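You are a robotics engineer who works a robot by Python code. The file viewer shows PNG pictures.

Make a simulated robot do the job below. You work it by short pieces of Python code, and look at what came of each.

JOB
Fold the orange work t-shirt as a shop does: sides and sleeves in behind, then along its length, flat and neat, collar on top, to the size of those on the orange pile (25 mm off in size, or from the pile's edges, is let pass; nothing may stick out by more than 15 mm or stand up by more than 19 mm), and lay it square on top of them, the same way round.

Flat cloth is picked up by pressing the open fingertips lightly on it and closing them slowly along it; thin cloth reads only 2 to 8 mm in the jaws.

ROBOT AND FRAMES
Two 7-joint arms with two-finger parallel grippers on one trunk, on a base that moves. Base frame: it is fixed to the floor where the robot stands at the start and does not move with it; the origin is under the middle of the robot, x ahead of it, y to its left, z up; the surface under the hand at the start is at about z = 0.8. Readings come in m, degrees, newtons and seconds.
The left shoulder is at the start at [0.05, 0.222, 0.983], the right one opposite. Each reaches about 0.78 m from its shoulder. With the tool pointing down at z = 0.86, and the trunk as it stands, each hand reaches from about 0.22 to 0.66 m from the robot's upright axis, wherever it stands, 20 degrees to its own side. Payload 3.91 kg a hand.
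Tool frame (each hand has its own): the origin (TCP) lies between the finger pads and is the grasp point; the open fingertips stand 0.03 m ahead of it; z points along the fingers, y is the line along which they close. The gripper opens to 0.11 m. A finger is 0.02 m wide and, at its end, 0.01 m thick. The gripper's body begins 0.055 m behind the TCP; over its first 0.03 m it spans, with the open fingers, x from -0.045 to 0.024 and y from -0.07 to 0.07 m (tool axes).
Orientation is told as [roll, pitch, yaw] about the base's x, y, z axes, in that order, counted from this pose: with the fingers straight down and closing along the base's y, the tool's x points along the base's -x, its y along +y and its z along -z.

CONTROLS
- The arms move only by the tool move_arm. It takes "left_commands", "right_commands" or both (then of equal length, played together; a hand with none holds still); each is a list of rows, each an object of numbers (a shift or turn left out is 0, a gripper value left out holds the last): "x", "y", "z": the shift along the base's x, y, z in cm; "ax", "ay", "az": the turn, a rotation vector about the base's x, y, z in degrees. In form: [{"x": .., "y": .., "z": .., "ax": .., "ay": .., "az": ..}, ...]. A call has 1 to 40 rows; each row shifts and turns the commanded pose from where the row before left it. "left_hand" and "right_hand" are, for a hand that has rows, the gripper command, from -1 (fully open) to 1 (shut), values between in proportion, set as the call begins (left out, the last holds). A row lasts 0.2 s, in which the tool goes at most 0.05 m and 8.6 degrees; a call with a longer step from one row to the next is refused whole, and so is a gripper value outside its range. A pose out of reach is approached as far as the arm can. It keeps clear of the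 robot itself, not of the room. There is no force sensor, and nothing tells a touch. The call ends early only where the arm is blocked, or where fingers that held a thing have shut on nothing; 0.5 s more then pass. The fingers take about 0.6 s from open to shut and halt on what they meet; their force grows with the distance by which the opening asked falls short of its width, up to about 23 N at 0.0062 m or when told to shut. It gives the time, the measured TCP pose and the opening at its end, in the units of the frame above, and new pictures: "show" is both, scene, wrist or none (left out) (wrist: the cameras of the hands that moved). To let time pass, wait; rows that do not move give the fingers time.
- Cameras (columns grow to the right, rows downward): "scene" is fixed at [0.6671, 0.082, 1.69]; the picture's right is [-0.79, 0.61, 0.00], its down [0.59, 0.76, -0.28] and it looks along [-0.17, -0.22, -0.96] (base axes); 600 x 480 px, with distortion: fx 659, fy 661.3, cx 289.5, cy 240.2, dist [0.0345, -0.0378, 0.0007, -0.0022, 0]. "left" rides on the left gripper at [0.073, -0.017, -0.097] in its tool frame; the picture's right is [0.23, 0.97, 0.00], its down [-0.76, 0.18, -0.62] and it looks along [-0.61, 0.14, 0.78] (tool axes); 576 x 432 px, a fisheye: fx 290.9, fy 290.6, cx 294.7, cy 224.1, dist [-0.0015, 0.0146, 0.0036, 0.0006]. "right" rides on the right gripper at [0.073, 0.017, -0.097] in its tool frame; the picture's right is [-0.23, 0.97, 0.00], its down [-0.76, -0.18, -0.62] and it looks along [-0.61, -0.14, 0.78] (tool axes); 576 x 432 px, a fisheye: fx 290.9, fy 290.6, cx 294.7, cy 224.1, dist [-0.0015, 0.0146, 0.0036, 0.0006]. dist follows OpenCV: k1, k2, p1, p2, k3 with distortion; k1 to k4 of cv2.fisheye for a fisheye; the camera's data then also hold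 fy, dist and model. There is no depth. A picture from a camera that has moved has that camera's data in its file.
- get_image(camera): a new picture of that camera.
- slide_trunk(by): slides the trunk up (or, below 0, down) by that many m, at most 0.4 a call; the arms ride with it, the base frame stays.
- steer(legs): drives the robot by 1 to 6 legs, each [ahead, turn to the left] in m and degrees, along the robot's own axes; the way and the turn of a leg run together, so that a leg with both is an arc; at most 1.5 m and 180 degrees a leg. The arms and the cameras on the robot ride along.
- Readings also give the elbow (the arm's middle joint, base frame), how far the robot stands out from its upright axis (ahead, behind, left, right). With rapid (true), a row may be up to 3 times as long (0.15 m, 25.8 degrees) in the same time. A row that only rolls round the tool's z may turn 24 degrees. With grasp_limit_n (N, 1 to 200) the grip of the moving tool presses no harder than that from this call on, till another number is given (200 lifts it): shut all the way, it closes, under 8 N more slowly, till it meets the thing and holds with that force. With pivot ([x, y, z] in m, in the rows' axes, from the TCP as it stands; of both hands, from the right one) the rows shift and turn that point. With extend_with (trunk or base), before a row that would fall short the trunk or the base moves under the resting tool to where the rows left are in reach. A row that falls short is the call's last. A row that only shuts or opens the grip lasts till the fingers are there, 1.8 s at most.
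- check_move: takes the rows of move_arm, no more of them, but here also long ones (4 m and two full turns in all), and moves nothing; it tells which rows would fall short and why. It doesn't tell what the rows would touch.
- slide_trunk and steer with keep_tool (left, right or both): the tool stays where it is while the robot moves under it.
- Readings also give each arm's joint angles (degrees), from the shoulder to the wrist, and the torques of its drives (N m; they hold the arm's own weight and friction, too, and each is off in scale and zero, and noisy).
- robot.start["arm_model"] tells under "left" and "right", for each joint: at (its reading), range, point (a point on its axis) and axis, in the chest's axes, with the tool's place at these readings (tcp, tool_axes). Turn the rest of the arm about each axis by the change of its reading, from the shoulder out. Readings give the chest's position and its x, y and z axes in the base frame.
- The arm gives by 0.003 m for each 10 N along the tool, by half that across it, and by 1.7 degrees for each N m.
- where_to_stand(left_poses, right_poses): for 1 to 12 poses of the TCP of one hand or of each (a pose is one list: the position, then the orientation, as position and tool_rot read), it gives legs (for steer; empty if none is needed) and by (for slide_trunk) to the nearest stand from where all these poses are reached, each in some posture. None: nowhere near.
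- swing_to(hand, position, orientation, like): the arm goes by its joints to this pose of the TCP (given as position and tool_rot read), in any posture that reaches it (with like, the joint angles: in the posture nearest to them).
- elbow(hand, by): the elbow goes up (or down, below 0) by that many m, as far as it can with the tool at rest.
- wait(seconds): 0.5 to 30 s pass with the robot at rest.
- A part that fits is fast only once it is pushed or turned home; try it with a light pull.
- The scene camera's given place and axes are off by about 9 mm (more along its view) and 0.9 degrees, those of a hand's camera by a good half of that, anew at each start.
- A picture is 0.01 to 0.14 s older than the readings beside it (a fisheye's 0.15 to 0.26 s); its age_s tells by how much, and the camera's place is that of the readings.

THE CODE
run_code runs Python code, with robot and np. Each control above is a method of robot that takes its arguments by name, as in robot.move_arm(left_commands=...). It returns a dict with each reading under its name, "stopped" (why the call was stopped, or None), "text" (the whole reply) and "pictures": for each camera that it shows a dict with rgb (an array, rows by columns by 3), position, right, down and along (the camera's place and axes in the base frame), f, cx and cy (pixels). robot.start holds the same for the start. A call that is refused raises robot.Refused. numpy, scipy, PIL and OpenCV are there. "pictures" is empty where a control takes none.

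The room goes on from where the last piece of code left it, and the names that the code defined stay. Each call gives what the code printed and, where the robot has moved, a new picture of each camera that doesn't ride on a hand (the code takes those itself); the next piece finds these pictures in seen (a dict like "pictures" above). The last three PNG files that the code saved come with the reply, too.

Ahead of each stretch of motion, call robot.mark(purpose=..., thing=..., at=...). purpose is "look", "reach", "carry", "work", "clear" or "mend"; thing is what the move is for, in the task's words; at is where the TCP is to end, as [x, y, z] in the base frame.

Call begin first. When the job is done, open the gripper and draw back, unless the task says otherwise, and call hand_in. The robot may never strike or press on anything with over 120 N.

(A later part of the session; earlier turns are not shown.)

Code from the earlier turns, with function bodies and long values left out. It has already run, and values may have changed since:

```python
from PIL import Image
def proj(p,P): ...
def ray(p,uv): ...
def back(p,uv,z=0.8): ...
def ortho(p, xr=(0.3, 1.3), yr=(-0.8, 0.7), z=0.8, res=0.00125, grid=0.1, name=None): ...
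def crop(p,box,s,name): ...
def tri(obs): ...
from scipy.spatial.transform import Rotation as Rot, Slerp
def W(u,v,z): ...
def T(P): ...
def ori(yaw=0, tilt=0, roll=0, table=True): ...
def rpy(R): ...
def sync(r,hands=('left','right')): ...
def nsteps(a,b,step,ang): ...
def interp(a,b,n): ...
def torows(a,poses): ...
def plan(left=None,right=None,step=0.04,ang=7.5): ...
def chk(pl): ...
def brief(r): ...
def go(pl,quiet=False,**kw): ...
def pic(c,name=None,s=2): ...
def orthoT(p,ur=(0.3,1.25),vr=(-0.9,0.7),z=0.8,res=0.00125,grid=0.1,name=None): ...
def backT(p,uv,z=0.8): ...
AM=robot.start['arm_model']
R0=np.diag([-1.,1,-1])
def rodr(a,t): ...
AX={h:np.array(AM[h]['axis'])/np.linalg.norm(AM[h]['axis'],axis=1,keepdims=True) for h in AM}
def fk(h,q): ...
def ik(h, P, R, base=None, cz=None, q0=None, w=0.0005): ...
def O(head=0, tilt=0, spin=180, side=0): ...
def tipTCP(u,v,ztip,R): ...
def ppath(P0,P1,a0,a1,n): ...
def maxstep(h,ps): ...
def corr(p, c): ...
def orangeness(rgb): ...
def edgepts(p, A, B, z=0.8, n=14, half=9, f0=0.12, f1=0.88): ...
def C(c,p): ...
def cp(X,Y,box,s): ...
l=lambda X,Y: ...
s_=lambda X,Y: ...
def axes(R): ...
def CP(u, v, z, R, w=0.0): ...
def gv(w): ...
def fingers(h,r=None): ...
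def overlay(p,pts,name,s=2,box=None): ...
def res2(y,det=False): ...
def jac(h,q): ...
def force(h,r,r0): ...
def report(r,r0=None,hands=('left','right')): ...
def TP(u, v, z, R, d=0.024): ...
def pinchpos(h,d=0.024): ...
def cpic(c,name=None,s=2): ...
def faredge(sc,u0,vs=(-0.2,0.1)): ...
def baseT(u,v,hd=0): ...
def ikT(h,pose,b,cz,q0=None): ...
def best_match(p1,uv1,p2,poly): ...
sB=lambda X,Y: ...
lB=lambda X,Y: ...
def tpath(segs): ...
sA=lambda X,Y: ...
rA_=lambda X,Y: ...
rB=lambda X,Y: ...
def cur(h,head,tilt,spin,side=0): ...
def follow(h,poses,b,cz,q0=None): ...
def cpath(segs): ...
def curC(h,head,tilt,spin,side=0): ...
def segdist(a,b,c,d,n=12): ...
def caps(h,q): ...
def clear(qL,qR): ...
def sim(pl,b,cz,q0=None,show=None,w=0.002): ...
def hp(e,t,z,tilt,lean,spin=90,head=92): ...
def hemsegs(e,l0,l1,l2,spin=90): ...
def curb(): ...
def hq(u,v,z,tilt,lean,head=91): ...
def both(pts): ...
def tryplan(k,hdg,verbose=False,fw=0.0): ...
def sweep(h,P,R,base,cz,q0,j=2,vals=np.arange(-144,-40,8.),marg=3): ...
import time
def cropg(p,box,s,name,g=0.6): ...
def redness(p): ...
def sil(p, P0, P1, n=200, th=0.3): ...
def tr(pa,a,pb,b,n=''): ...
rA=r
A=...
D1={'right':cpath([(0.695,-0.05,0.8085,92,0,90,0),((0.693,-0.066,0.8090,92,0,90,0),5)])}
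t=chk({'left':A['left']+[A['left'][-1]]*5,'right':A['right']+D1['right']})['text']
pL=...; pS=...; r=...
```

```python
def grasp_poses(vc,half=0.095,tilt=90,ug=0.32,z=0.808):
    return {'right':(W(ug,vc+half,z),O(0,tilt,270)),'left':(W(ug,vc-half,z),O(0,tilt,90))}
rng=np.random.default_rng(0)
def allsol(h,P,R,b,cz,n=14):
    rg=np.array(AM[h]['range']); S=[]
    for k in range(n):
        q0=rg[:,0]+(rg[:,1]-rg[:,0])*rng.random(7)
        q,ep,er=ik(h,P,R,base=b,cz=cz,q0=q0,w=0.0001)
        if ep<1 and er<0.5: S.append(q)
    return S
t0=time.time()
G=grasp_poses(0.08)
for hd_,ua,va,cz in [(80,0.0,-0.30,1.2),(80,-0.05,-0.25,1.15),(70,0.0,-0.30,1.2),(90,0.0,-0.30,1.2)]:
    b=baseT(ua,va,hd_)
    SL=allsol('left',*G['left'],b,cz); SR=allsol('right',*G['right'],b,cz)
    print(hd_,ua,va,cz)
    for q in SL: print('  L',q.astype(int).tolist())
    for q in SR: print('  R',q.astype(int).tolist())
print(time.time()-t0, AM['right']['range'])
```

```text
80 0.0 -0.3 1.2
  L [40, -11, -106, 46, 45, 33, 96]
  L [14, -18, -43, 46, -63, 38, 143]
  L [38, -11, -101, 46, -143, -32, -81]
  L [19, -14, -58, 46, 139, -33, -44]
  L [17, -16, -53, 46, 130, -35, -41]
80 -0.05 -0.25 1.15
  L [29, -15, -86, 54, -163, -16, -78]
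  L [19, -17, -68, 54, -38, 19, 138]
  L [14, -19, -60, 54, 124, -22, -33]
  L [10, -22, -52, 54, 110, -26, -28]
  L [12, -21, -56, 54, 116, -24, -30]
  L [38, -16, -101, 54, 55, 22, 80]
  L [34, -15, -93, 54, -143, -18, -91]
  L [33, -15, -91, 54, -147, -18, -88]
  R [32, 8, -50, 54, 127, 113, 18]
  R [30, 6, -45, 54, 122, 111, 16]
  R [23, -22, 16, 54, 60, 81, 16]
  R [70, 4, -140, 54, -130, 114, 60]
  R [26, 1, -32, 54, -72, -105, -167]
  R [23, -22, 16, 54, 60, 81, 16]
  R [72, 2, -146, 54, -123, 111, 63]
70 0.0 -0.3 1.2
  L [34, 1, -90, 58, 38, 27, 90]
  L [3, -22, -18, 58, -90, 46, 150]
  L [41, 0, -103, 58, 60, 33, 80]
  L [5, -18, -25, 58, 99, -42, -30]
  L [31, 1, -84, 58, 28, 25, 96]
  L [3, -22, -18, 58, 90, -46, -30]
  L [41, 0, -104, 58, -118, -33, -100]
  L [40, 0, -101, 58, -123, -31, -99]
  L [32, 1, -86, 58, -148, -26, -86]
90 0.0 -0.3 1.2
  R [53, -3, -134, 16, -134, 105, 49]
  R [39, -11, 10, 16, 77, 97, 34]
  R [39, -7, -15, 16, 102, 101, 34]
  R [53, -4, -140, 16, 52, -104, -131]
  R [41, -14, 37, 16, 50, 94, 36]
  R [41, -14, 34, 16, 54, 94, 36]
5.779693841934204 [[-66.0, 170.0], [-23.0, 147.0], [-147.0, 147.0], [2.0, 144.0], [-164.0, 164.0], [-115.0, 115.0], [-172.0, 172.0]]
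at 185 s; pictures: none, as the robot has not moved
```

```python
PT={h:np.array(AM[h]['point']) for h in AM}; AT={h:np.array(AM[h]['at']) for h in AM}; TCP0={h:np.array(AM[h]['tcp']) for h in AM}; TA={h:np.array(AM[h]['tool_axes']).T for h in AM}
RG=np.array(AM['left']['range']); I3=np.eye(3)
KK={h:[np.array([[0,-a[2],a[1]],[a[2],0,-a[0]],[-a[1],a[0],0]]) for a in AX[h]] for h in AM}; KK2={h:[k@k for k in KK[h]] for h in AM}
def fkj(h,q):
    R=I3; t=np.zeros(3); pts=np.empty((7,3)); ax=np.empty((7,3)); d=np.radians(np.asarray(q)-AT[h]); s=np.sin(d); c=1-np.cos(d)
    for i in range(7):
        p=PT[h][i]; Rp=R@p; pts[i]=Rp+t; ax[i]=R@AX[h][i]
        R=R@(I3+s[i]*KK[h][i]+c[i]*KK2[h][i]); t=pts[i]-R@p
    P=R@TCP0[h]+t; e=P-pts
    Jv=np.stack([ax[:,1]*e[:,2]-ax[:,2]*e[:,1],ax[:,2]*e[:,0]-ax[:,0]*e[:,2],ax[:,0]*e[:,1]-ax[:,1]*e[:,0]])
    return P,R@TA[h],pts,np.vstack([Jv,0.3*ax.T])
def logR(M):
    v=np.array([M[2,1]-M[1,2],M[0,2]-M[2,0],M[1,0]-M[0,1]])/2; s=np.linalg.norm(v); a=np.arctan2(s,(np.trace(M)-1)/2)
    return v*(a/s) if s>1e-9 else v
def toC(P,R,b,cz):
    a=np.radians(b[2]); B=np.array([[np.cos(a),-np.sin(a),0],[np.sin(a),np.cos(a),0],[0,0,1]])
    return B.T@(np.asarray(P)-np.array([b[0],b[1],cz])),B.T@R.as_matrix()@R0
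LO=RG[:,0]+1.; HI=RG[:,1]-1.; LO[3]=8
def fik(h,Pc,Rc,q0,it=25,fix=None):
    q=np.array(q0,float)
    for k in range(it):
        P,Rm,pts,J=fkj(h,q); e=np.r_[Pc-P,0.3*logR(Rc@Rm.T)]; n=np.linalg.norm(e)
        if n<2e-4: break
        if n>0.06: e=e*0.06/n
        free=np.ones(7,bool)
        if fix is not None: free[fix]=False
        for m in range(3):
            Jf=J*free; dq=np.degrees(Jf.T@np.linalg.solve(Jf@Jf.T+2e-4*np.eye(6),e))
            bad=((q<=LO+1e-6)&(dq<0))|((q>=HI-1e-6)&(dq>0))
            if not bad.any(): break
            free&=~bad
        q=np.clip(q+dq,LO,HI)
    return q,n
def capsF(h,q):
    p,Rm,pts,_=fkj(h,q); X,Y,Z=Rm.T; sy=-0.017 if h=='left' else 0.017
    A_=np.array([pts[1],pts[3],pts[5],p-0.075*Z-0.045*Y-0.008*X,p-0.1*Z+0.075*X+sy*Y,p-0.05*Z])
    B_=np.array([pts[3],pts[5],p-0.1*Z,p-0.075*Z+0.045*Y-0.008*X,p-0.14*Z+0.03*X,p+0.025*Z])
    return A_,B_
CR=np.array([0.055,0.048,0.045,0.038,0.022,0.02]); CN=['up','fore','wr','body','cam','fing']; SS=np.linspace(0,1,9)[None,:,None]
def ptsF(h,q):
    A_,B_=capsF(h,q); return (A_[:,None]*(1-SS)+B_[:,None]*SS).reshape(-1,3)
RR_=np.repeat(CR,9)
def clearF(qL,qR):
    a=ptsF('left',qL); b=ptsF('right',qR); d=np.linalg.norm(a[:,None]-b[None],axis=2)-RR_[:,None]-RR_[None]
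    i,j=np.unravel_index(d.argmin(),d.shape); return round(float(d[i,j]),3),CN[i//9],CN[j//9]
def trunkclear(h,q):
    a=ptsF(h,q)[9:]; return float((np.hypot(a[:,0],a[:,1]*0.8)-RR_[9:]-0.11).min())
def marg(q): return float(np.minimum(q-RG[:,0],RG[:,1]-q)[[0,1,2,4,5,6]].min()), float(min(q[3]-15,144-q[3]))
def GP(vc,psiL,psiR,tilt=90,half=0.095,ut=0.345,z=0.808):
    out={}
    for h,s,sp,ps in (('right',1,270,psiR),('left',-1,90,psiL)):
        R=O(ps,tilt,sp); out[h]=TP(ut-0.012,vc+s*half,z,R,d=0.018)
    return out
def sw(h,Pc,Rc,q0,vals):
    out=[];q=np.array(q0,float)
    for v in vals:
        q[2]=v; s,n=fik(h,Pc,Rc,q,30,fix=2)
        if n<1e-3: out.append(s); q=s.copy()
        else: q=np.array(q0,float)
    return out
t0=time.time(); res=[]
for k in range(700):
    th=rng.uniform(45,100); ua=rng.uniform(-0.15,0.12); dv=rng.uniform(0.22,0.55); cz=rng.uniform(1.0,1.23); pL_=rng.uniform(0,40); pR_=rng.uniform(0,40)
    b=baseT(ua,0.08-dv,th); G=GP(0.08,pL_,pR_)
    Rr=sw('right',*toC(*G['right'],b,cz),[70,4,-130,54,-130,100,60],[-140,-125,-110])
    if not Rr: continue
    Ll=sw('left',*toC(*G['left'],b,cz),[35,-5,-90,60,30,30,90],[-110,-90,-70])
    if not Ll: continue
    best=max(((min(clearF(a,c)[0]*200,marg(a)[0],marg(c)[0],marg(a)[1]/2,marg(c)[1]/2),a,c) for a in Ll for c in Rr),key=lambda x:x[0])
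    res.append((best[0],th,ua,dv,cz,pL_,pR_,best[1],best[2]))
    if time.time()-t0>50: break
res.sort(key=lambda x:-x[0]); print(k,len(res),time.time()-t0)
for x in res[:12]: print(np.round(x[:7],2).tolist(),x[7].astype(int).tolist(),x[8].astype(int).tolist(),clearF(x[7],x[8]))
```

```text
699 98 7.3991453647613525
[7.0, 78.19, -0.01, 0.37, 1.2, 32.1, 18.11] [20, -15, -90, 50, 83, 40, 36] [59, -4, -140, 39, -147, 102, 54] (0.047, 'body', 'fore')
[7.0, 49.38, -0.08, 0.28, 1.01, 28.84, 13.22] [39, -7, -90, 92, 131, 75, -7] [94, -13, -140, 78, -139, 107, 51] (0.04, 'body', 'fore')
[6.89, 82.48, -0.04, 0.38, 1.15, 14.84, 1.84] [30, -16, -90, 52, 65, 21, 58] [64, -1, -140, 34, -131, 106, 50] (0.05, 'body', 'fore')
[6.8, 55.93, -0.11, 0.26, 1.15, 7.14, 11.17] [43, -13, -110, 60, 116, 47, 34] [69, -3, -140, 59, -154, 105, 54] (0.034, 'body', 'fore')
[6.6, 59.13, -0.15, 0.32, 1.06, 15.84, 9.47] [44, -14, -90, 65, 126, 40, 10] [83, -1, -140, 61, -145, 101, 47] (0.033, 'body', 'fore')
[5.43, 78.54, 0.01, 0.31, 1.23, 0.6, 13.27] [33, -8, -110, 51, 57, 35, 78] [54, -5, -140, 41, -143, 109, 60] (0.031, 'body', 'fore')
[5.26, 68.23, -0.05, 0.35, 1.09, 17.05, 13.09] [51, -7, -110, 79, 128, 50, 23] [78, -3, -140, 63, -141, 109, 53] (0.031, 'body', 'fore')
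[4.99, 66.99, -0.0, 0.35, 1.11, 28.13, 16.6] [45, -1, -110, 86, 127, 65, 16] [74, -11, -140, 57, -143, 110, 51] (0.031, 'body', 'fore')
[4.95, 62.63, -0.09, 0.3, 1.09, 23.95, 21.01] [48, -16, -110, 73, 135, 64, 16] [82, 4, -140, 81, -154, 110, 55] (0.028, 'body', 'fore')
[4.8, 76.75, 0.02, 0.41, 1.14, 30.99, 17.03] [44, -5, -110, 74, 120, 53, 26] [66, -10, -140, 37, -143, 102, 46] (0.024, 'body', 'fore')
[4.6, 46.67, -0.14, 0.32, 1.02, 27.52, 18.43] [48, -7, -90, 81, 137, 69, 1] [89, -11, -140, 64, -150, 93, 44] (0.023, 'body', 'fore')
[4.59, 84.17, -0.0, 0.37, 1.22, 22.87, 16.25] [21, -18, -90, 39, 54, 33, 64] [54, -2, -140, 33, -143, 101, 56] (0.044, 'body', 'fore')
at 185 s; pictures: none, as the robot has not moved
```

```python
HALF=0.095
def pairpose(c,H,tau,psi,half=HALF):
    # c: mid point between the two pinch points (table coords); H yaw of the cloth frame; tau tilt
    out={}; a=np.radians(H)
    for h,s,sp in (('right',1,270),('left',-1,90)):
        R=O(H,tau,sp,psi[h]); out[h]=TP(c[0]-s*half*np.sin(a),c[1]+s*half*np.cos(a),c[2],R,d=0.018)
    return out
def runpath(steps,q,psi,verbose=False):
    # steps: list of (c,H,tau,base(u,v,hd),cz)
    q={h:np.array(q[h],float) for h in q}; worst=dict(err=0,cl=9,mg=99,tc=9,dq=0); log=[]
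    for i,(c,H,tau,bt,cz) in enumerate(steps):
        P=pairpose(c,H,tau,psi); b=baseT(*bt); e={}
        for h in q:
            qn,n=fik(h,*toC(*P[h],b,cz),q[h],12); worst['dq']=max(worst['dq'],np.abs(qn-q[h]).max()); q[h]=qn; e[h]=n
        cl=clearF(q['left'],q['right']); mg=min(marg(q['left'])[0],marg(q['right'])[0]); tc=min(trunkclear(h,q[h]) for h in q)
        worst['err']=max(worst['err'],*e.values()); worst['cl']=min(worst['cl'],cl[0]); worst['mg']=min(worst['mg'],mg); worst['tc']=min(worst['tc'],tc)
        if verbose:
            B=Rot.from_euler('z',b[2],degrees=True).as_matrix()
            el={h:T(B@fkj(h,q[h])[2][3]+np.array([b[0],b[1],cz])).round(2).tolist() for h in q}
            print(i,np.round(c,2).tolist(),int(H),int(tau),'L',q['left'].astype(int).tolist(),round(e['left']*1000),el['left'],'R',q['right'].astype(int).tolist(),round(e['right']*1000),el['right'],cl,round(tc,2))
        elif worst['err']>0.03: break
    return q,worst
def seq(keys):
    out=[]; f=lambda k:np.r_[k[0],k[1],k[2],k[3],k[4]]
    a=f(keys[0])
    for k,n in keys[1:]:
        b=f(k)
        for j in range(1,n+1):
            x=a+(b-a)*j/n; out.append((x[:3],x[3],x[4],tuple(x[5:8]),x[8]))
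        a=b
    return out
def liftsteps(vc,bt,cz,uL=0.42,tL=10):
    return seq([((0.333,vc,0.808),0,90,bt,cz),(((0.333+0.2*(uL-0.333),vc,0.88),0,62,bt,cz),4),(((0.333+0.6*(uL-0.333),vc,1.0),0,32,bt,cz),4),(((uL,vc,1.16),0,tL,bt,cz),4)])
res2=[]; t0=time.time()
for x in res[:60]:
    _,th,ua,dv,cz,pL_,pR_,qa,qc=x; psi={'left':pL_,'right':pR_}
    for uL in (0.34,0.42):
        q,w=runpath(liftsteps(0.08,(ua,0.08-dv,th),cz,uL),{'left':qa,'right':qc},psi)
        res2.append((w['err'],w['cl'],w['mg'],w['tc'],uL,th,ua,dv,cz,pL_,pR_,q['left'].astype(int).tolist(),q['right'].astype(int).tolist()))
res2.sort(key=lambda x:-(x[1]-5*x[0]))
print(time.time()-t0)
for x in res2[:20]: print(np.round(x[:11],3).tolist(),x[11],x[12])
```

```text
1.106607437133789
[0.034, 0.054, 1.0, -0.012, 0.34, 78.191, -0.012, 0.371, 1.2, 32.099, 18.107] [25, -22, -73, 92, 163, 81, -79] [96, 33, -113, 100, -125, 91, 53]
[0.032, 0.035, 1.0, 0.061, 0.42, 59.536, -0.142, 0.286, 1.133, 10.821, 13.273] [34, -22, -73, 72, 163, 49, -49] [93, 20, -126, 89, -141, 90, 47]
[0.033, 0.036, 1.0, 0.093, 0.42, 76.99, -0.014, 0.353, 1.127, 12.28, 8.708] [92, -22, -134, 91, 163, 49, 40] [89, 13, -128, 83, -127, 108, 58]
[0.031, 0.027, 1.0, 0.046, 0.42, 45.032, -0.099, 0.222, 1.048, 25.521, 12.218] [44, -22, -70, 93, 163, 94, -49] [108, 13, -115, 99, -125, 91, 38]
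[0.031, 0.021, 1.0, 0.049, 0.34, 62.634, -0.09, 0.301, 1.085, 23.952, 21.008] [32, -22, -71, 93, 163, 78, -62] [103, 26, -118, 105, -134, 93, 46]
[0.042, 0.075, 1.0, 0.014, 0.42, 69.967, -0.07, 0.341, 1.103, 39.569, 3.229] [47, -22, -97, 75, 157, 76, -20] [92, 10, -128, 77, -127, 104, 50]
[0.034, 0.034, 1.0, -0.015, 0.34, 55.928, -0.115, 0.262, 1.151, 7.142, 11.167] [17, -22, -61, 89, 163, 62, -73] [93, 18, -118, 95, -135, 94, 46]
[0.03, 0.012, 1.0, 0.108, 0.42, 46.666, -0.138, 0.318, 1.022, 27.523, 18.43] [47, -22, -57, 85, 163, 85, -60] [108, 7, -116, 76, -124, 76, 25]
[0.039, 0.054, 1.0, -0.064, 0.42, 84.165, -0.004, 0.374, 1.224, 22.873, 16.248] [39, -22, -82, 77, 4, -63, 112] [93, 37, -122, 98, -131, 91, 59]
[0.03, 0.007, 1.0, -0.062, 0.34, 81.044, 0.103, 0.446, 1.084, 36.43, 33.105] [27, -22, -58, 114, 163, 98, -101] [106, 21, -107, 94, -123, 93, 52]
[0.03, 0.005, 1.0, 0.083, 0.42, 54.613, -0.046, 0.337, 1.055, 30.369, 24.261] [41, -22, -60, 98, 163, 97, -70] [108, 14, -110, 90, -123, 83, 35]
[0.035, 0.026, 1.0, 0.018, 0.34, 64.496, 0.022, 0.327, 1.149, 33.301, 13.439] [34, -22, -69, 108, 163, 114, -80] [98, 18, -95, 95, -113, 100, 44]
[0.031, 0.008, 1.0, -0.09, 0.34, 65.509, 0.025, 0.329, 1.194, 11.776, 23.593] [5, -22, -56, 112, 163, 90, -100] [90, 20, -105, 102, -133, 95, 53]
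[0.032, 0.011, 1.0, 0.122, 0.34, 66.86, -0.035, 0.358, 1.039, 9.174, 6.571] [122, -22, -139, 103, 163, 44, 71] [99, 1, -125, 76, -121, 106, 46]
[0.035, 0.024, 1.0, 0.045, 0.42, 64.064, -0.079, 0.323, 1.016, 20.211, 13.663] [31, -22, -66, 96, 163, 70, -64] [109, 17, -123, 95, -125, 97, 43]
[0.031, 0.003, 1.0, 0.089, 0.34, 62.874, -0.061, 0.421, 1.122, 38.271, 32.313] [42, -22, -60, 88, 163, 91, -76] [101, 19, -109, 82, -128, 71, 36]
[0.037, 0.031, 1.0, 0.101, 0.42, 83.426, 0.073, 0.4, 1.151, 14.528, 7.656] [116, -22, -137, 101, 163, 30, 55] [92, 15, -116, 80, -118, 106, 55]
[0.035, 0.02, 1.0, 0.04, 0.42, 81.593, 0.041, 0.447, 1.191, 37.475, 28.904] [30, -22, -69, 87, 163, 75, -82] [97, 33, -115, 93, -132, 81, 51]
[0.032, 0.002, 1.0, -0.012, 0.34, 71.651, -0.03, 0.413, 1.1, 24.036, 28.154] [20, -22, -57, 96, 163, 68, -85] [99, 19, -119, 90, -136, 88, 47]
[0.034, 0.012, 1.0, 0.124, 0.42, 66.86, -0.035, 0.358, 1.039, 9.174, 6.571] [121, -22, -138, 101, 163, 42, 69] [100, 3, -126, 77, -122, 105, 45]
at 185 s; pictures: none, as the robot has not moved
```

```python
VC=0.08
def rob2tab(bt,f,l):
    a=np.radians(bt[2]); return (bt[0]+f*np.cos(a)-l*np.sin(a),bt[1]+f*np.sin(a)+l*np.cos(a))
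names=['th','ua','dv','cz','pL','pR','sL','sR','uA','tA','u1','v1','t1','H1','f2','l2','t2','z2','f3','l3','t3','z3','hF','vF']
lo_=np.array([45,-0.18,0.22,1.0,0,0,-130,-142,0.26,45,0.20,-0.03,0,-15,0.3,-0.3,-30,1.15,0.3,-0.3,-40,1.15,-16,-0.45])
hi_=np.array([95,0.12,0.55,1.22,38,30,-50,-115,0.38,80,0.40,0.03,55,0,0.65,0.15,45,1.25,0.65,0.15,30,1.25,0,-0.33])
def build(x):
    p=dict(zip(names,x)); bt=(p['ua'],VC-p['dv'],p['th']); cz=p['cz']; psi={'left':p['pL'],'right':p['pR']}
    bF=(0.24,p['vF'],p['hF']); Hend=-180-p['hF']+p['th']
    H2=p['H1']+(Hend-p['H1'])/3; H3=p['H1']+2*(Hend-p['H1'])/3
    lF=-0.12
    keys=[((0.333,VC,0.808),0,90,bt,cz),(((p['uA'],VC,0.95),0,p['tA'],bt,cz),3),(((p['u1'],VC+p['v1'],1.15),p['H1'],p['t1'],bt,cz),4),
      (((*rob2tab(bt,p['f2'],p['l2']),p['z2']),H2,p['t2'],bt,cz),3),(((*rob2tab(bt,p['f3'],p['l3']),p['z3']),H3,p['t3'],bt,cz),3),
      (((*rob2tab(bt,0.55,lF),1.18),Hend,-30,bt,cz),3)]
    S=seq(keys)
    keys=[((*rob2tab(bF,0.55,lF),1.18),-180,-30,bF,cz),(((1.02,-0.595,1.16),-180,-80,bF,cz),5)]
    return p,bt,psi,S,seq(keys)
def startq(p,bt):
    psi={'left':p['pL'],'right':p['pR']}; P=pairpose((0.333,VC,0.808),0,90,psi); b=baseT(*bt)
    qL,eL=fik('left',*toC(*P['left'],b,p['cz']),[38,-8,p['sL'],70,100,50,20],30,fix=2)
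    qR,eR=fik('right',*toC(*P['right'],b,p['cz']),[75,-4,p['sR'],54,-140,100,52],30,fix=2)
    return {'left':qL,'right':qR},max(eL,eR)
def cost(x):
    p,bt,psi,S,S2=build(x); q,e=startq(p,bt)
    if e>1e-3: return 100+e*1000
    c=0; steps=[((0.333,VC,0.808),0,90,bt,p['cz'])]+S+S2
    for i,(cc,H,tau,b_,cz) in enumerate(steps):
        P=pairpose(cc,H,tau,psi); b=baseT(*b_)
        for h in q:
            qn,n=fik(h,*toC(*P[h],b,cz),q[h],10); d=np.abs(qn-q[h]).max(); q[h]=qn
            m,m4=marg(qn)
            c+=max(0,n-0.0005)*300+max(0,9-m)**2*0.01+max(0,8-m4)**2*0.005+max(0,d-35)*0.02+max(0,0.05-trunkclear(h,qn))*20
        c+=max(0,0.05-clearF(q['left'],q['right'])[0])**2*1000
        if c>80: return 80+(len(steps)-i)*0.5
    return c
def cem(mu,sd,gens,pop,tmax):
    t0=time.time(); best=(1e9,None)
    for g in range(gens):
        X=np.clip(mu+sd*rng.standard_normal((pop,len(mu))),lo_,hi_); X[0]=mu
        if best[1] is not None: X[1]=best[1]
        C_=np.array([cost(x) for x in X]); o=np.argsort(C_)[:max(4,pop//6)]
        if C_[o[0]]<best[0]: best=(C_[o[0]],X[o[0]].copy())
        sd=0.7*sd+0.3*np.sqrt(((X[o]-mu)**2).mean(0)); mu=X[o].mean(0)
        if time.time()-t0>tmax: break
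    return best,mu,sd,g
mu=np.array([65,-0.06,0.33,1.12,22,13,-95,-138,0.31,65,0.25,0,35,-5,0.45,-0.1,15,1.18,0.48,-0.1,-5,1.18,-8,-0.39]); sd=(hi_-lo_)*0.15
best,mu,sd,g=cem(mu,sd,100,60,55)
print(g,best[0],dict(zip(names,best[1].round(3).tolist())))
```

```text
57 85.5 {'th': 56.481, 'ua': -0.011, 'dv': 0.283, 'cz': 1.207, 'pL': 35.234, 'pR': 16.938, 'sL': -88.133, 'sR': -138.672, 'uA': 0.344, 'tA': 71.317, 'u1': 0.29, 'v1': 0.01, 't1': 53.825, 'H1': -5.671, 'f2': 0.412, 'l2': -0.078, 't2': 41.3, 'z2': 1.179, 'f3': 0.497, 'l3': -0.065, 't3': -15.869, 'z3': 1.19, 'hF': -10.426, 'vF': -0.414}
at 185 s; pictures: none, as the robot has not moved
```

```python
def showx(x):
    p,bt,psi,S,S2=build(x); q,e=startq(p,bt); print(e)
    return runpath([((0.333,VC,0.808),0,90,bt,p['cz'])]+S+S2,q,psi,True)
showx(best[1])
```

```text
0.0004579112585026001
0 [0.33, 0.08, 0.81] 0 90 L [13, -9, -88, 60, 93, 63, 22] 0 [-0.07, -0.02, 0.92] R [52, -17, -138, 37, -163, 103, 50] 0 [0.23, -0.05, 1.02] (0.043, 'body', 'fore') -0.02
1 [0.34, 0.08, 0.86] 0 83 L [11, -6, -82, 77, 103, 60, 0] 0 [-0.09, -0.02, 0.92] R [66, -10, -132, 62, -158, 109, 52] 0 [0.29, -0.03, 1.08] (0.044, 'body', 'fore') -0.02
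2 [0.34, 0.08, 0.9] 0 77 L [9, -7, -78, 89, 114, 61, -22] 0 [-0.09, -0.03, 0.92] R [75, -4, -126, 78, -154, 112, 51] 0 [0.33, -0.03, 1.12] (0.041, 'body', 'fore') -0.03
3 [0.34, 0.08, 0.95] 0 71 L [9, -11, -74, 97, 123, 66, -41] 0 [-0.08, -0.04, 0.92] R [82, 1, -119, 89, -149, 112, 50] 0 [0.36, -0.03, 1.16] (0.035, 'body', 'fore') -0.03
4 [0.33, 0.08, 1.0] -1 66 L [9, -13, -73, 108, 131, 74, -57] 0 [-0.07, -0.04, 0.93] R [89, 2, -114, 94, -141, 113, 49] 0 [0.36, -0.03, 1.2] (0.03, 'body', 'fore') -0.03
5 [0.32, 0.08, 1.05] -2 62 L [10, -17, -71, 116, 136, 85, -71] 0 [-0.05, -0.05, 0.93] R [97, 2, -110, 96, -131, 113, 48] 0 [0.36, -0.03, 1.24] (0.027, 'body', 'fore') -0.03
6 [0.3, 0.09, 1.1] -4 58 L [21, -22, -70, 121, 143, 101, -77] 0 [-0.0, -0.02, 0.96] R [104, 2, -105, 95, -122, 113, 46] 0 [0.36, -0.04, 1.28] (0.021, 'body', 'fore') -0.0
7 [0.29, 0.09, 1.15] -5 53 L [36, -22, -66, 125, 157, 114, -76] 18 [0.03, 0.03, 1.0] R [110, 2, -100, 92, -114, 113, 44] 0 [0.35, -0.05, 1.31] (0.015, 'body', 'fore') 0.01
8 [0.29, 0.09, 1.16] -17 49 L [31, -22, -59, 133, 163, 114, -93] 22 [0.02, 0.01, 0.98] R [114, 0, -103, 83, -105, 113, 48] 0 [0.34, -0.05, 1.32] (0.033, 'body', 'fore') 0.01
9 [0.28, 0.09, 1.17] -29 45 L [22, -22, -56, 140, 163, 114, -110] 49 [0.0, -0.01, 0.96] R [116, 0, -106, 74, -96, 113, 52] 0 [0.33, -0.05, 1.34] (0.069, 'body', 'up') 0.01
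10 [0.28, 0.1, 1.18] -41 41 L [18, -22, -56, 143, 163, 114, -123] 88 [-0.01, -0.03, 0.95] R [119, -1, -110, 67, -87, 114, 57] 0 [0.33, -0.05, 1.35] (0.079, 'body', 'up') 0.0
11 [0.29, 0.12, 1.18] -53 22 L [17, -22, -47, 140, 163, 114, -152] 121 [-0.01, -0.03, 0.95] R [118, 6, -105, 63, -82, 107, 66] 0 [0.36, -0.07, 1.34] (0.123, 'body', 'up') 0.0
12 [0.31, 0.15, 1.19] -65 3 L [27, -22, -41, 129, 163, 114, -171] 128 [0.01, 0.01, 0.97] R [117, 16, -101, 67, -81, 97, 79] 0 [0.4, -0.1, 1.34] (0.139, 'fing', 'fing') 0.05
13 [0.32, 0.18, 1.19] -77 -15 L [40, -17, -46, 118, 163, 114, -171] 150 [0.02, 0.06, 1.0] R [117, 26, -99, 78, -84, 84, 97] 0 [0.43, -0.15, 1.33] (0.106, 'body', 'body') 0.1
14 [0.34, 0.18, 1.19] -89 -20 L [42, -13, -53, 119, 163, 114, -171] 183 [0.02, 0.08, 1.01] R [118, 31, -101, 83, -88, 82, 110] 0 [0.45, -0.17, 1.33] (0.118, 'body', 'body') 0.09
15 [0.37, 0.18, 1.18] -101 -25 L [43, -5, -59, 119, 163, 103, -171] 221 [-0.01, 0.11, 1.0] R [119, 35, -103, 88, -93, 81, 123] 0 [0.45, -0.18, 1.33] (0.12, 'fing', 'body') 0.1
16 [0.39, 0.19, 1.18] -113 -30 L [44, 7, -65, 117, 163, 80, -171] 249 [-0.06, 0.15, 1.0] R [120, 37, -105, 91, -98, 82, 137] 0 [0.46, -0.19, 1.33] (0.124, 'body', 'body') 0.13
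17 [0.81, -0.62, 1.18] -180 -40 L [51, 18, -67, 108, 163, 60, -171] 223 [0.57, -0.17, 1.03] R [117, 33, -106, 87, -107, 73, 142] 0 [0.45, -0.83, 1.32] (0.127, 'body', 'body') 0.19
18 [0.86, -0.62, 1.17] -180 -50 L [59, 23, -70, 95, 163, 41, -171] 188 [0.59, -0.15, 1.07] R [113, 29, -108, 80, -117, 64, 148] 0 [0.47, -0.81, 1.31] (0.129, 'body', 'body') 0.23
19 [0.92, -0.61, 1.17] -180 -60 L [67, 23, -73, 79, 163, 26, -171] 145 [0.61, -0.15, 1.11] R [108, 23, -109, 71, -129, 55, 156] 0 [0.49, -0.79, 1.29] (0.129, 'body', 'body') 0.25
20 [0.97, -0.6, 1.16] -180 -70 L [74, 19, -76, 61, 163, 13, -171] 97 [0.62, -0.18, 1.14] R [102, 15, -109, 57, -141, 46, 165] 0 [0.52, -0.76, 1.26] (0.128, 'body', 'body') 0.25
21 [1.02, -0.6, 1.16] -180 -80 L [98, 12, -117, 47, 162, 6, -131] 0 [0.63, -0.21, 1.24] R [92, 3, -102, 30, -157, 33, 170] 0 [0.54, -0.69, 1.21] (0.119, 'fing', 'body') 0.23
at 185 s; pictures: none, as the robot has not moved
```

```python
names=['th','ua','dv','cz','pL','pR','sL','sR','t0','uA','tA','u1','v1','t1','H1','f2','l2','t2','z2','f3','l3','t3','z3','hF','vF']
lo_=np.array([45,-0.18,0.22,1.0,0,-5,-140,-142,72,0.26,40,0.20,-0.03,0,-25,0.3,-0.3,-30,1.15,0.3,-0.3,-40,1.15,-16,-0.45])
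hi_=np.array([100,0.14,0.58,1.22,48,30,-30,-115,95,0.38,75,0.42,0.05,55,0,0.65,0.15,45,1.25,0.65,0.15,30,1.25,0,-0.33])
def build(x):
    p=dict(zip(names,x)); bt=(p['ua'],VC-p['dv'],p['th']); cz=p['cz']; psi={'left':p['pL'],'right':p['pR']}
    bF=(0.24,p['vF'],p['hF']); Hend=-180-p['hF']+p['th']
    H2=p['H1']+(Hend-p['H1'])/3; H3=p['H1']+2*(Hend-p['H1'])/3
    lF=-0.12
    keys=[((0.333,VC,0.808),0,p['t0'],bt,cz),(((p['uA'],VC,0.95),0,p['tA'],bt,cz),3),(((p['u1'],VC+p['v1'],1.15),p['H1'],p['t1'],bt,cz),4),
      (((*rob2tab(bt,p['f2'],p['l2']),p['z2']),H2,p['t2'],bt,cz),3),(((*rob2tab(bt,p['f3'],p['l3']),p['z3']),H3,p['t3'],bt,cz),3),
      (((*rob2tab(bt,0.55,lF),1.18),Hend,-30,bt,cz),3)]
    S=seq(keys)
    keys=[((*rob2tab(bF,0.55,lF),1.18),-180,-30,bF,cz),(((1.01,-0.595,1.16),-180,-80,bF,cz),4)]
    return p,bt,psi,S,seq(keys)
BR={'left':1,'right':1}
def flip(q):
    q=q.copy(); q[4]=(q[4]+360)%360-180; q[5]=-q[5]; q[6]=(q[6]+360)%360-180; return q
def startq(p,bt):
    psi={'left':p['pL'],'right':p['pR']}; P=pairpose((0.333,VC,0.808),0,p['t0'],psi); b=baseT(*bt)
    qL,eL=fik('left',*toC(*P['left'],b,p['cz']),[38,-8,p['sL'],70,90,50,40],30,fix=2)
    qR,eR=fik('right',*toC(*P['right'],b,p['cz']),[75,-4,p['sR'],54,-140,100,52],30,fix=2)
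    if BR['left']<0: qL=flip(qL)
    if BR['right']<0: qR=flip(qR)
    return {'left':qL,'right':qR},max(eL,eR)
def cost(x):
    p,bt,psi,S,S2=build(x); q,e=startq(p,bt)
    c=e*1000; steps=[((0.333,VC,0.808),0,p['t0'],bt,p['cz'])]+S+S2
    for i,(cc,H,tau,b_,cz) in enumerate(steps):
        P=pairpose(cc,H,tau,psi); b=baseT(*b_)
        for h in q:
            qn,n=fik(h,*toC(*P[h],b,cz),q[h],6); d=np.abs(qn-q[h]).max(); q[h]=qn
            m,m4=marg(qn)
            c+=min(max(0,n-0.001),0.1)*100+max(0,9-m)**2*0.01+max(0,8-m4)**2*0.005+max(0,d-35)*0.02
        c+=max(0,0.045-clearF(q['left'],q['right'])[0])**2*1000
    return c
def showx(x):
    p,bt,psi,S,S2=build(x); q,e=startq(p,bt); print(e,dict(zip(names,np.round(x,3).tolist())))
    return runpath([((0.333,VC,0.808),0,p['t0'],bt,p['cz'])]+S+S2,q,psi,True)
import os; print(os.cpu_count())
OUT={}
mu0=np.array([78,-0.02,0.38,1.15,35,13,-100,-138,82,0.32,58,0.28,0,35,-10,0.48,-0.08,15,1.18,0.5,-0.1,-5,1.18,-8,-0.39]); sd0=(hi_-lo_)*0.22
best,mu,sd,g=cem(mu0,sd0,100,60,55); OUT['a']=(best,mu,sd)
print(g,best[0]); showx(best[1])
```

```text
2
35 0.034892818777700285
2.6660376619003913e-05 {'th': 87.384, 'ua': 0.045, 'dv': 0.409, 'cz': 1.206, 'pL': 19.847, 'pR': 12.46, 'sL': -58.821, 'sR': -138.651, 't0': 82.404, 'uA': 0.361, 'tA': 62.164, 'u1': 0.268, 'v1': -0.02, 't1': 10.859, 'H1': -21.385, 'f2': 0.419, 'l2': 0.009, 't2': -17.063, 'z2': 1.171, 'f3': 0.502, 'l3': -0.136, 't3': -10.663, 'z3': 1.177, 'hF': -14.408, 'vF': -0.359}
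0 [0.33, 0.08, 0.81] 0 82 L [8, -10, -58, 63, -50, 10, 139] 0 [-0.1, -0.22, 0.92] R [59, -6, -138, 29, -132, 99, 53] 0 [0.23, -0.04, 1.04] (0.043, 'body', 'fore') -0.0
1 [0.34, 0.08, 0.86] 0 75 L [33, -3, -90, 77, -36, -18, 158] 0 [-0.13, -0.11, 0.96] R [74, 4, -134, 58, -129, 104, 60] 0 [0.29, -0.01, 1.11] (0.056, 'body', 'fore') 0.08
2 [0.35, 0.08, 0.9] 0 68 L [51, -6, -101, 86, -12, -34, 155] 0 [-0.11, -0.04, 1.02] R [84, 13, -130, 74, -126, 104, 61] 0 [0.34, -0.0, 1.17] (0.058, 'body', 'fore') 0.1
3 [0.36, 0.08, 0.95] 0 62 L [65, -10, -102, 91, 7, -43, 149] 0 [-0.09, -0.01, 1.08] R [93, 20, -127, 85, -123, 104, 59] 0 [0.37, -0.01, 1.21] (0.054, 'body', 'fore') 0.11
4 [0.34, 0.08, 1.0] -5 49 L [84, -9, -100, 100, 36, -48, 138] 0 [-0.1, 0.02, 1.17] R [99, 26, -118, 90, -114, 104, 58] 0 [0.4, -0.02, 1.24] (0.05, 'body', 'fore') 0.12
5 [0.31, 0.07, 1.05] -10 36 L [100, -7, -97, 102, 64, -52, 122] 0 [-0.1, 0.02, 1.26] R [105, 31, -109, 91, -104, 105, 59] 0 [0.42, -0.04, 1.27] (0.05, 'body', 'fore') 0.12
6 [0.29, 0.07, 1.1] -16 23 L [110, -6, -91, 100, 85, -61, 104] 0 [-0.11, 0.0, 1.31] R [109, 36, -101, 92, -95, 105, 62] 0 [0.44, -0.06, 1.28] (0.056, 'body', 'fore') 0.11
7 [0.27, 0.06, 1.15] -21 10 L [118, -6, -86, 96, 98, -75, 90] 0 [-0.11, -0.02, 1.35] R [112, 40, -94, 92, -88, 104, 66] 0 [0.46, -0.08, 1.3] (0.067, 'body', 'fore') 0.1
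8 [0.2, 0.07, 1.16] -27 1 L [120, 4, -85, 107, 101, -81, 80] 0 [-0.17, -0.01, 1.36] R [111, 35, -91, 91, -84, 100, 80] 0 [0.44, -0.06, 1.3] (0.096, 'body', 'fore') 0.09
9 [0.13, 0.08, 1.16] -34 -7 L [122, 16, -86, 117, 101, -87, 69] 0 [-0.23, -0.02, 1.36] R [111, 30, -88, 91, -84, 94, 94] 0 [0.41, -0.05, 1.3] (0.107, 'body', 'wr') 0.09
10 [0.05, 0.09, 1.17] -40 -17 L [123, 29, -87, 126, 99, -92, 56] 0 [-0.3, -0.04, 1.36] R [111, 24, -87, 92, -87, 87, 108] 0 [0.39, -0.03, 1.31] (0.107, 'body', 'wr') 0.1
11 [0.1, 0.12, 1.17] -46 -14 L [120, 24, -87, 116, 96, -88, 46] 0 [-0.27, -0.02, 1.35] R [111, 29, -88, 89, -87, 90, 106] 0 [0.41, -0.05, 1.3] (0.107, 'body', 'wr') 0.14
12 [0.15, 0.14, 1.18] -52 -12 L [116, 18, -87, 104, 95, -85, 35] 0 [-0.24, -0.01, 1.34] R [111, 33, -90, 85, -87, 93, 103] 0 [0.43, -0.06, 1.3] (0.107, 'body', 'wr') 0.18
13 [0.2, 0.17, 1.18] -59 -10 L [113, 11, -87, 90, 96, -83, 22] 0 [-0.2, 0.0, 1.33] R [112, 35, -92, 77, -88, 95, 99] 0 [0.44, -0.06, 1.3] (0.107, 'body', 'wr') 0.21
14 [0.2, 0.18, 1.18] -65 -17 L [113, 12, -88, 90, 91, -81, 13] 0 [-0.21, 0.0, 1.32] R [112, 37, -91, 81, -91, 91, 108] 0 [0.45, -0.07, 1.3] (0.107, 'body', 'wr') 0.21
15 [0.19, 0.2, 1.18] -71 -23 L [113, 14, -89, 89, 87, -78, 4] 0 [-0.22, 0.0, 1.32] R [111, 39, -92, 86, -95, 87, 117] 0 [0.45, -0.07, 1.3] (0.107, 'body', 'wr') 0.22
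16 [0.19, 0.21, 1.18] -78 -30 L [112, 16, -90, 90, 82, -74, -3] 0 [-0.23, 0.0, 1.32] R [111, 40, -92, 90, -100, 84, 128] 0 [0.46, -0.08, 1.29] (0.107, 'body', 'wr') 0.23
17 [0.81, -0.61, 1.17] -180 -42 L [110, 16, -96, 86, 69, -66, -6] 0 [0.62, -0.16, 1.31] R [107, 36, -93, 84, -111, 71, 132] 0 [0.43, -0.8, 1.28] (0.107, 'body', 'wr') 0.24
18 [0.88, -0.6, 1.17] -180 -55 L [107, 16, -101, 80, 55, -57, -6] 0 [0.63, -0.16, 1.29] R [102, 30, -94, 75, -124, 57, 138] 0 [0.45, -0.78, 1.26] (0.107, 'body', 'wr') 0.24
19 [0.94, -0.6, 1.16] -180 -67 L [102, 14, -104, 69, 38, -47, -3] 0 [0.64, -0.18, 1.27] R [96, 21, -94, 59, -138, 42, 147] 0 [0.48, -0.75, 1.24] (0.107, 'body', 'wr') 0.24
20 [1.01, -0.6, 1.16] -180 -80 L [95, 8, -106, 50, 19, -34, 3] 0 [0.64, -0.21, 1.23] R [89, 4, -93, 25, -154, 21, 156] 0 [0.52, -0.66, 1.2] (0.107, 'body', 'wr') 0.23
at 185 s; pictures: none, as the robot has not moved
```

```python
pL_q=pL
A={'left':cpath([curC('left',91,0,90,0),((0.643,0.193,0.84,91,0,90,0),2),((0.62,0.18,0.885,80,0,90,0),2)]),
   'right':cpath([curC('right',92,0,90,0),((0.692,-0.066,0.84,92,0,90,0),2),((0.66,-0.08,0.87,78,0,90,0),2)])}
t=chk(A)['text'];print(t)
if 'fall short' not in t:
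    robot.mark(purpose="reach",thing="the folded t-shirt, to turn it on the table",at=W(0.565,0.105,0.84).tolist())
    r=go(A)
    pL=cpic('left','l0.png'); pR=cpic('right'); pS=cpic('scene')
    orthoT(pS,(0.38,0.78),(-0.22,0.26),0.81,0.0005,0.05,'o3.png')
    Image.fromarray(pL_q['rgb']).resize((1152,864),Image.BICUBIC).save('l1.png')
    print(T(pL_q['position']),T(pL['position']))
```

```text
4 rows: every row is in reach
every row is in reach
t 186.1 stopped None base [0.1696, -0.0184, 0.9] chest z 1.1042
  left uvz [0.6197 0.1797 0.9152] rot [-0.3, 0.1, 161.2] w 0.0 q [99.8, 27.7, -103.2, 91.6, -81.8, 81.4, 42.8] tq [9.36, -0.94, 6.52, -2.04, 0.02, 0.33, -0.19]
  right uvz [ 0.6597 -0.0793  0.9005] rot [0.0, 0.3, 159.3] w 0.0598 q [104.8, 36.0, -112.8, 96.0, -79.5, 75.1, 77.8] tq [12.06, -0.71, 6.87, -2.1, 0.02, 0.0, -0.08]
[0.71138422 0.20352888 0.92207813] [0.68766591 0.17987146 1.00457656]
at 186 s; pictures: scene, l0.png, o3.png, l1.png
```

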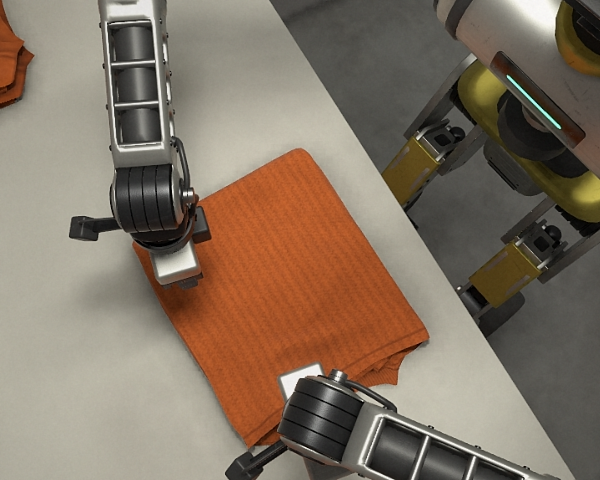

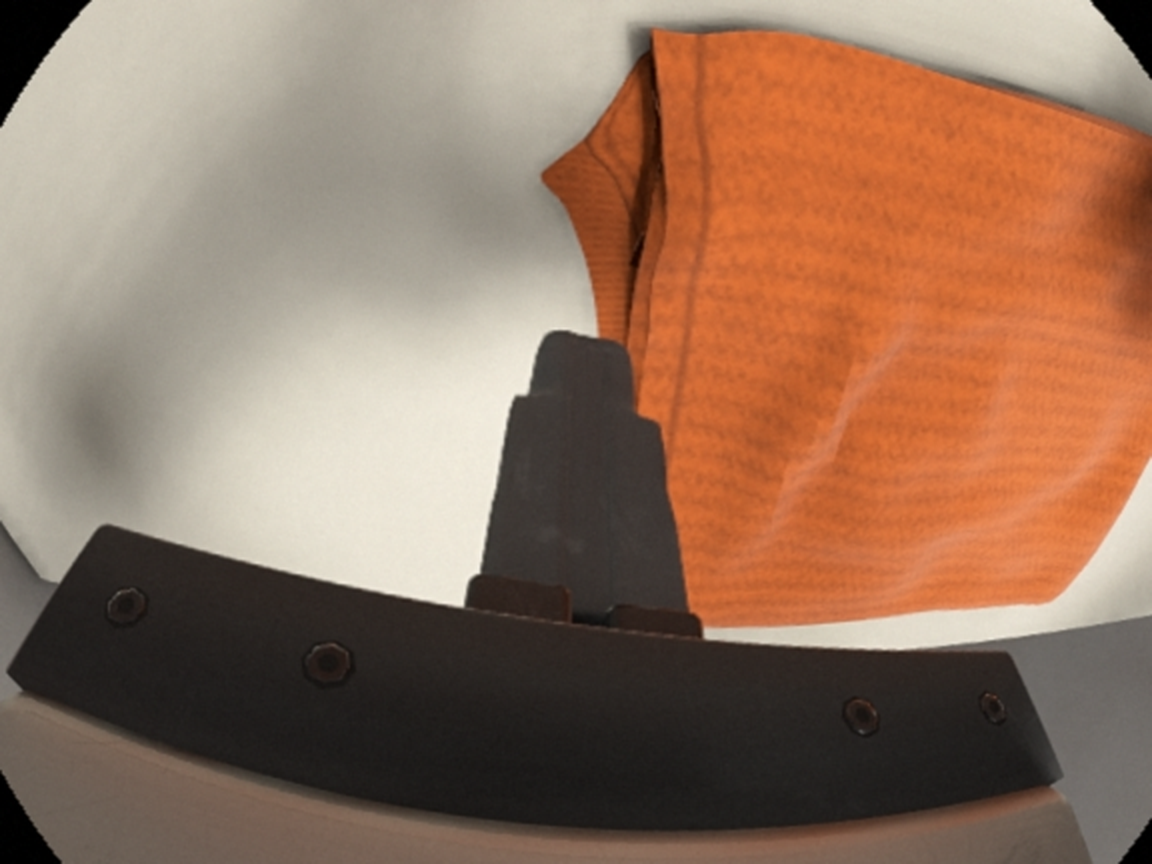

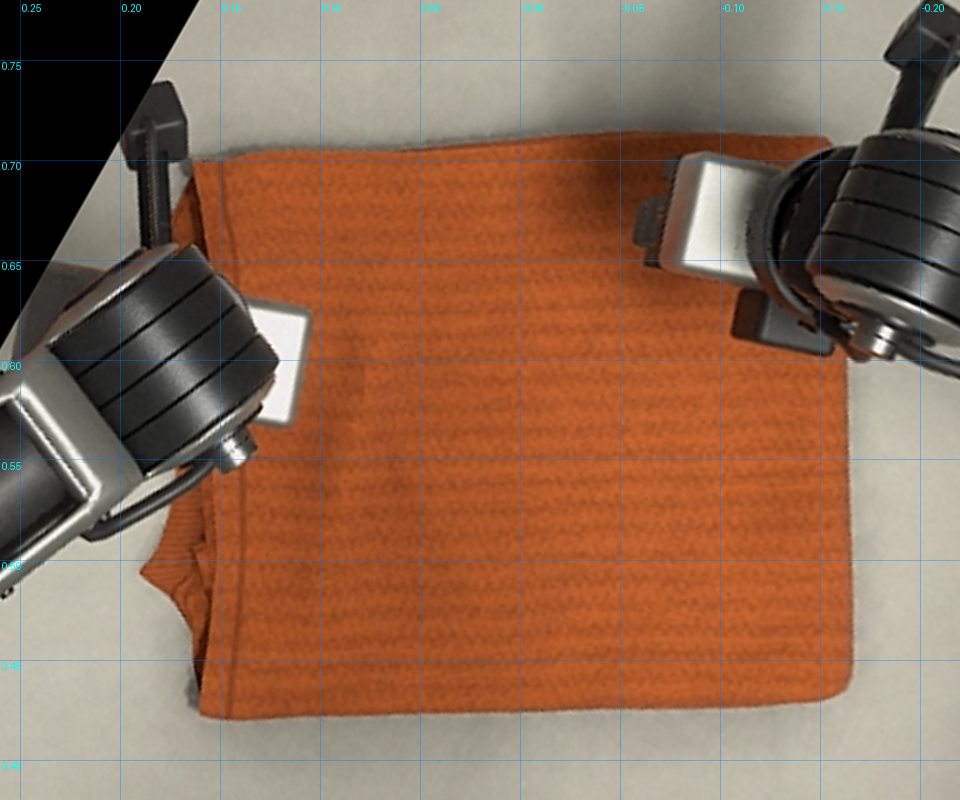

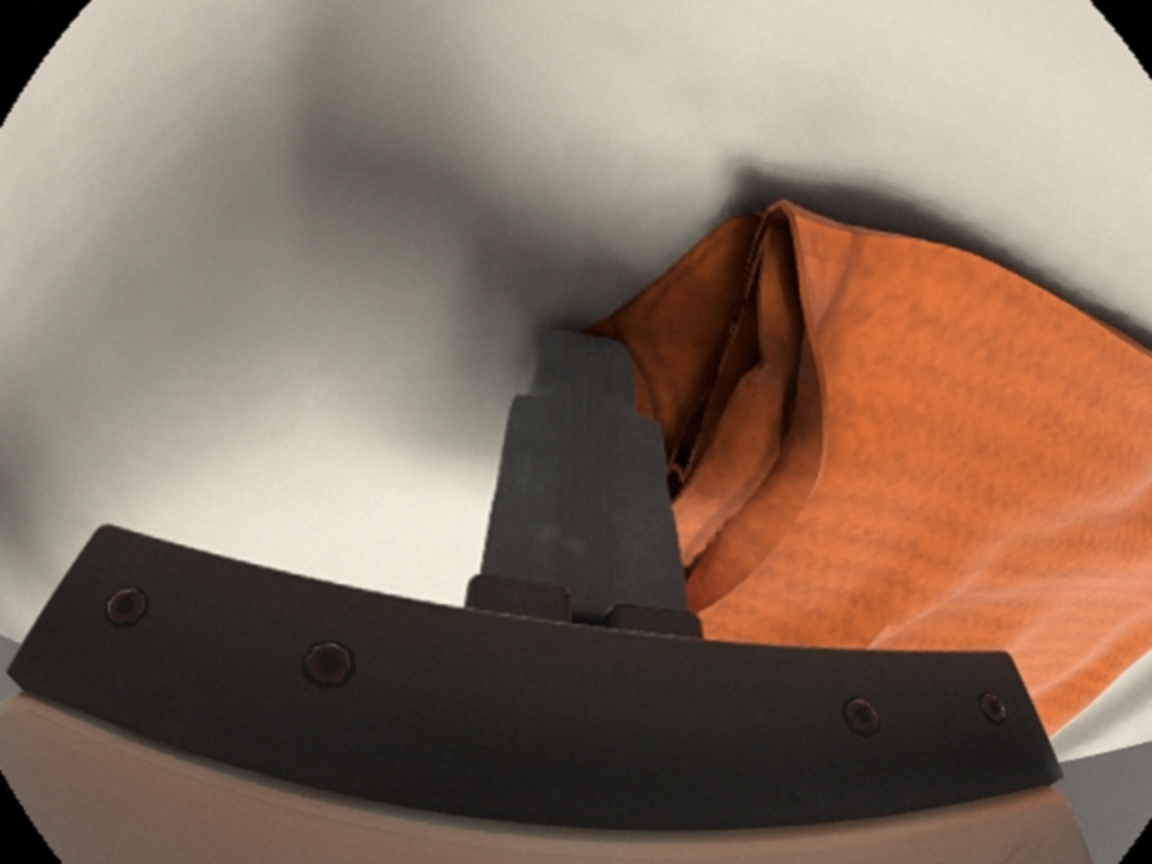

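```python
c1=np.array([(790,212),(797,270),(808,330),(822,385),(824,440),(815,490),(785,535),(745,580),(705,610)])/2
c2=np.array([(654,35),(656,80),(662,130),(666,180),(664,230),(654,280),(646,330),(640,380)])/2
for a in c1:
    best=None
    for z in np.arange(0.80,0.88,0.001):
        P=W(*backT(pL_q,a,z)[0]); uv=np.array(proj(pL,P)).ravel()
        xs=np.interp(uv[1],c2[:,1],c2[:,0]); d=abs(uv[0]-xs)
        if best is None or d<best[0]: best=(d,T(P).round(3),uv[1]*2)
    print(best)
```

```text
(np.float64(0.11735448576337149), array([0.697, 0.162, 0.819]), np.float64(41.30353177198083))
(np.float64(0.09542925363416543), array([0.69 , 0.162, 0.833]), np.float64(63.02019529068377))
(np.float64(0.0407232977730132), array([0.685, 0.163, 0.847]), np.float64(80.5426787988331))
(np.float64(0.3223439550422995), array([0.682, 0.164, 0.859]), np.float64(92.0349405036701))
(np.float64(0.08710247261160475), array([0.677, 0.164, 0.865]), np.float64(112.95741838412238))
(np.float64(0.05133946569793579), array([0.671, 0.163, 0.868]), np.float64(139.38807943736998))
(np.float64(0.22061181863705315), array([0.66 , 0.161, 0.865]), np.float64(184.43437590413123))
(np.float64(0.07425150140301184), array([0.645, 0.16 , 0.861]), np.float64(238.96624678699084))
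(np.float64(0.2669463479985552), array([0.629, 0.16 , 0.856]), np.float64(287.0843090780189))
at 186 s; pictures: none, as the robot has not moved
```

```python
pR=cpic('right','r0.png')
orthoT(pR,(0.40,0.75),(-0.05,0.26),0.815,0.0004,0.05,'o2.png');orthoT(pL,(0.40,0.75),(-0.05,0.26),0.815,0.0004,0.05,'o1.png')
```

```text
at 186 s; pictures: r0.png, o2.png, o1.png
```

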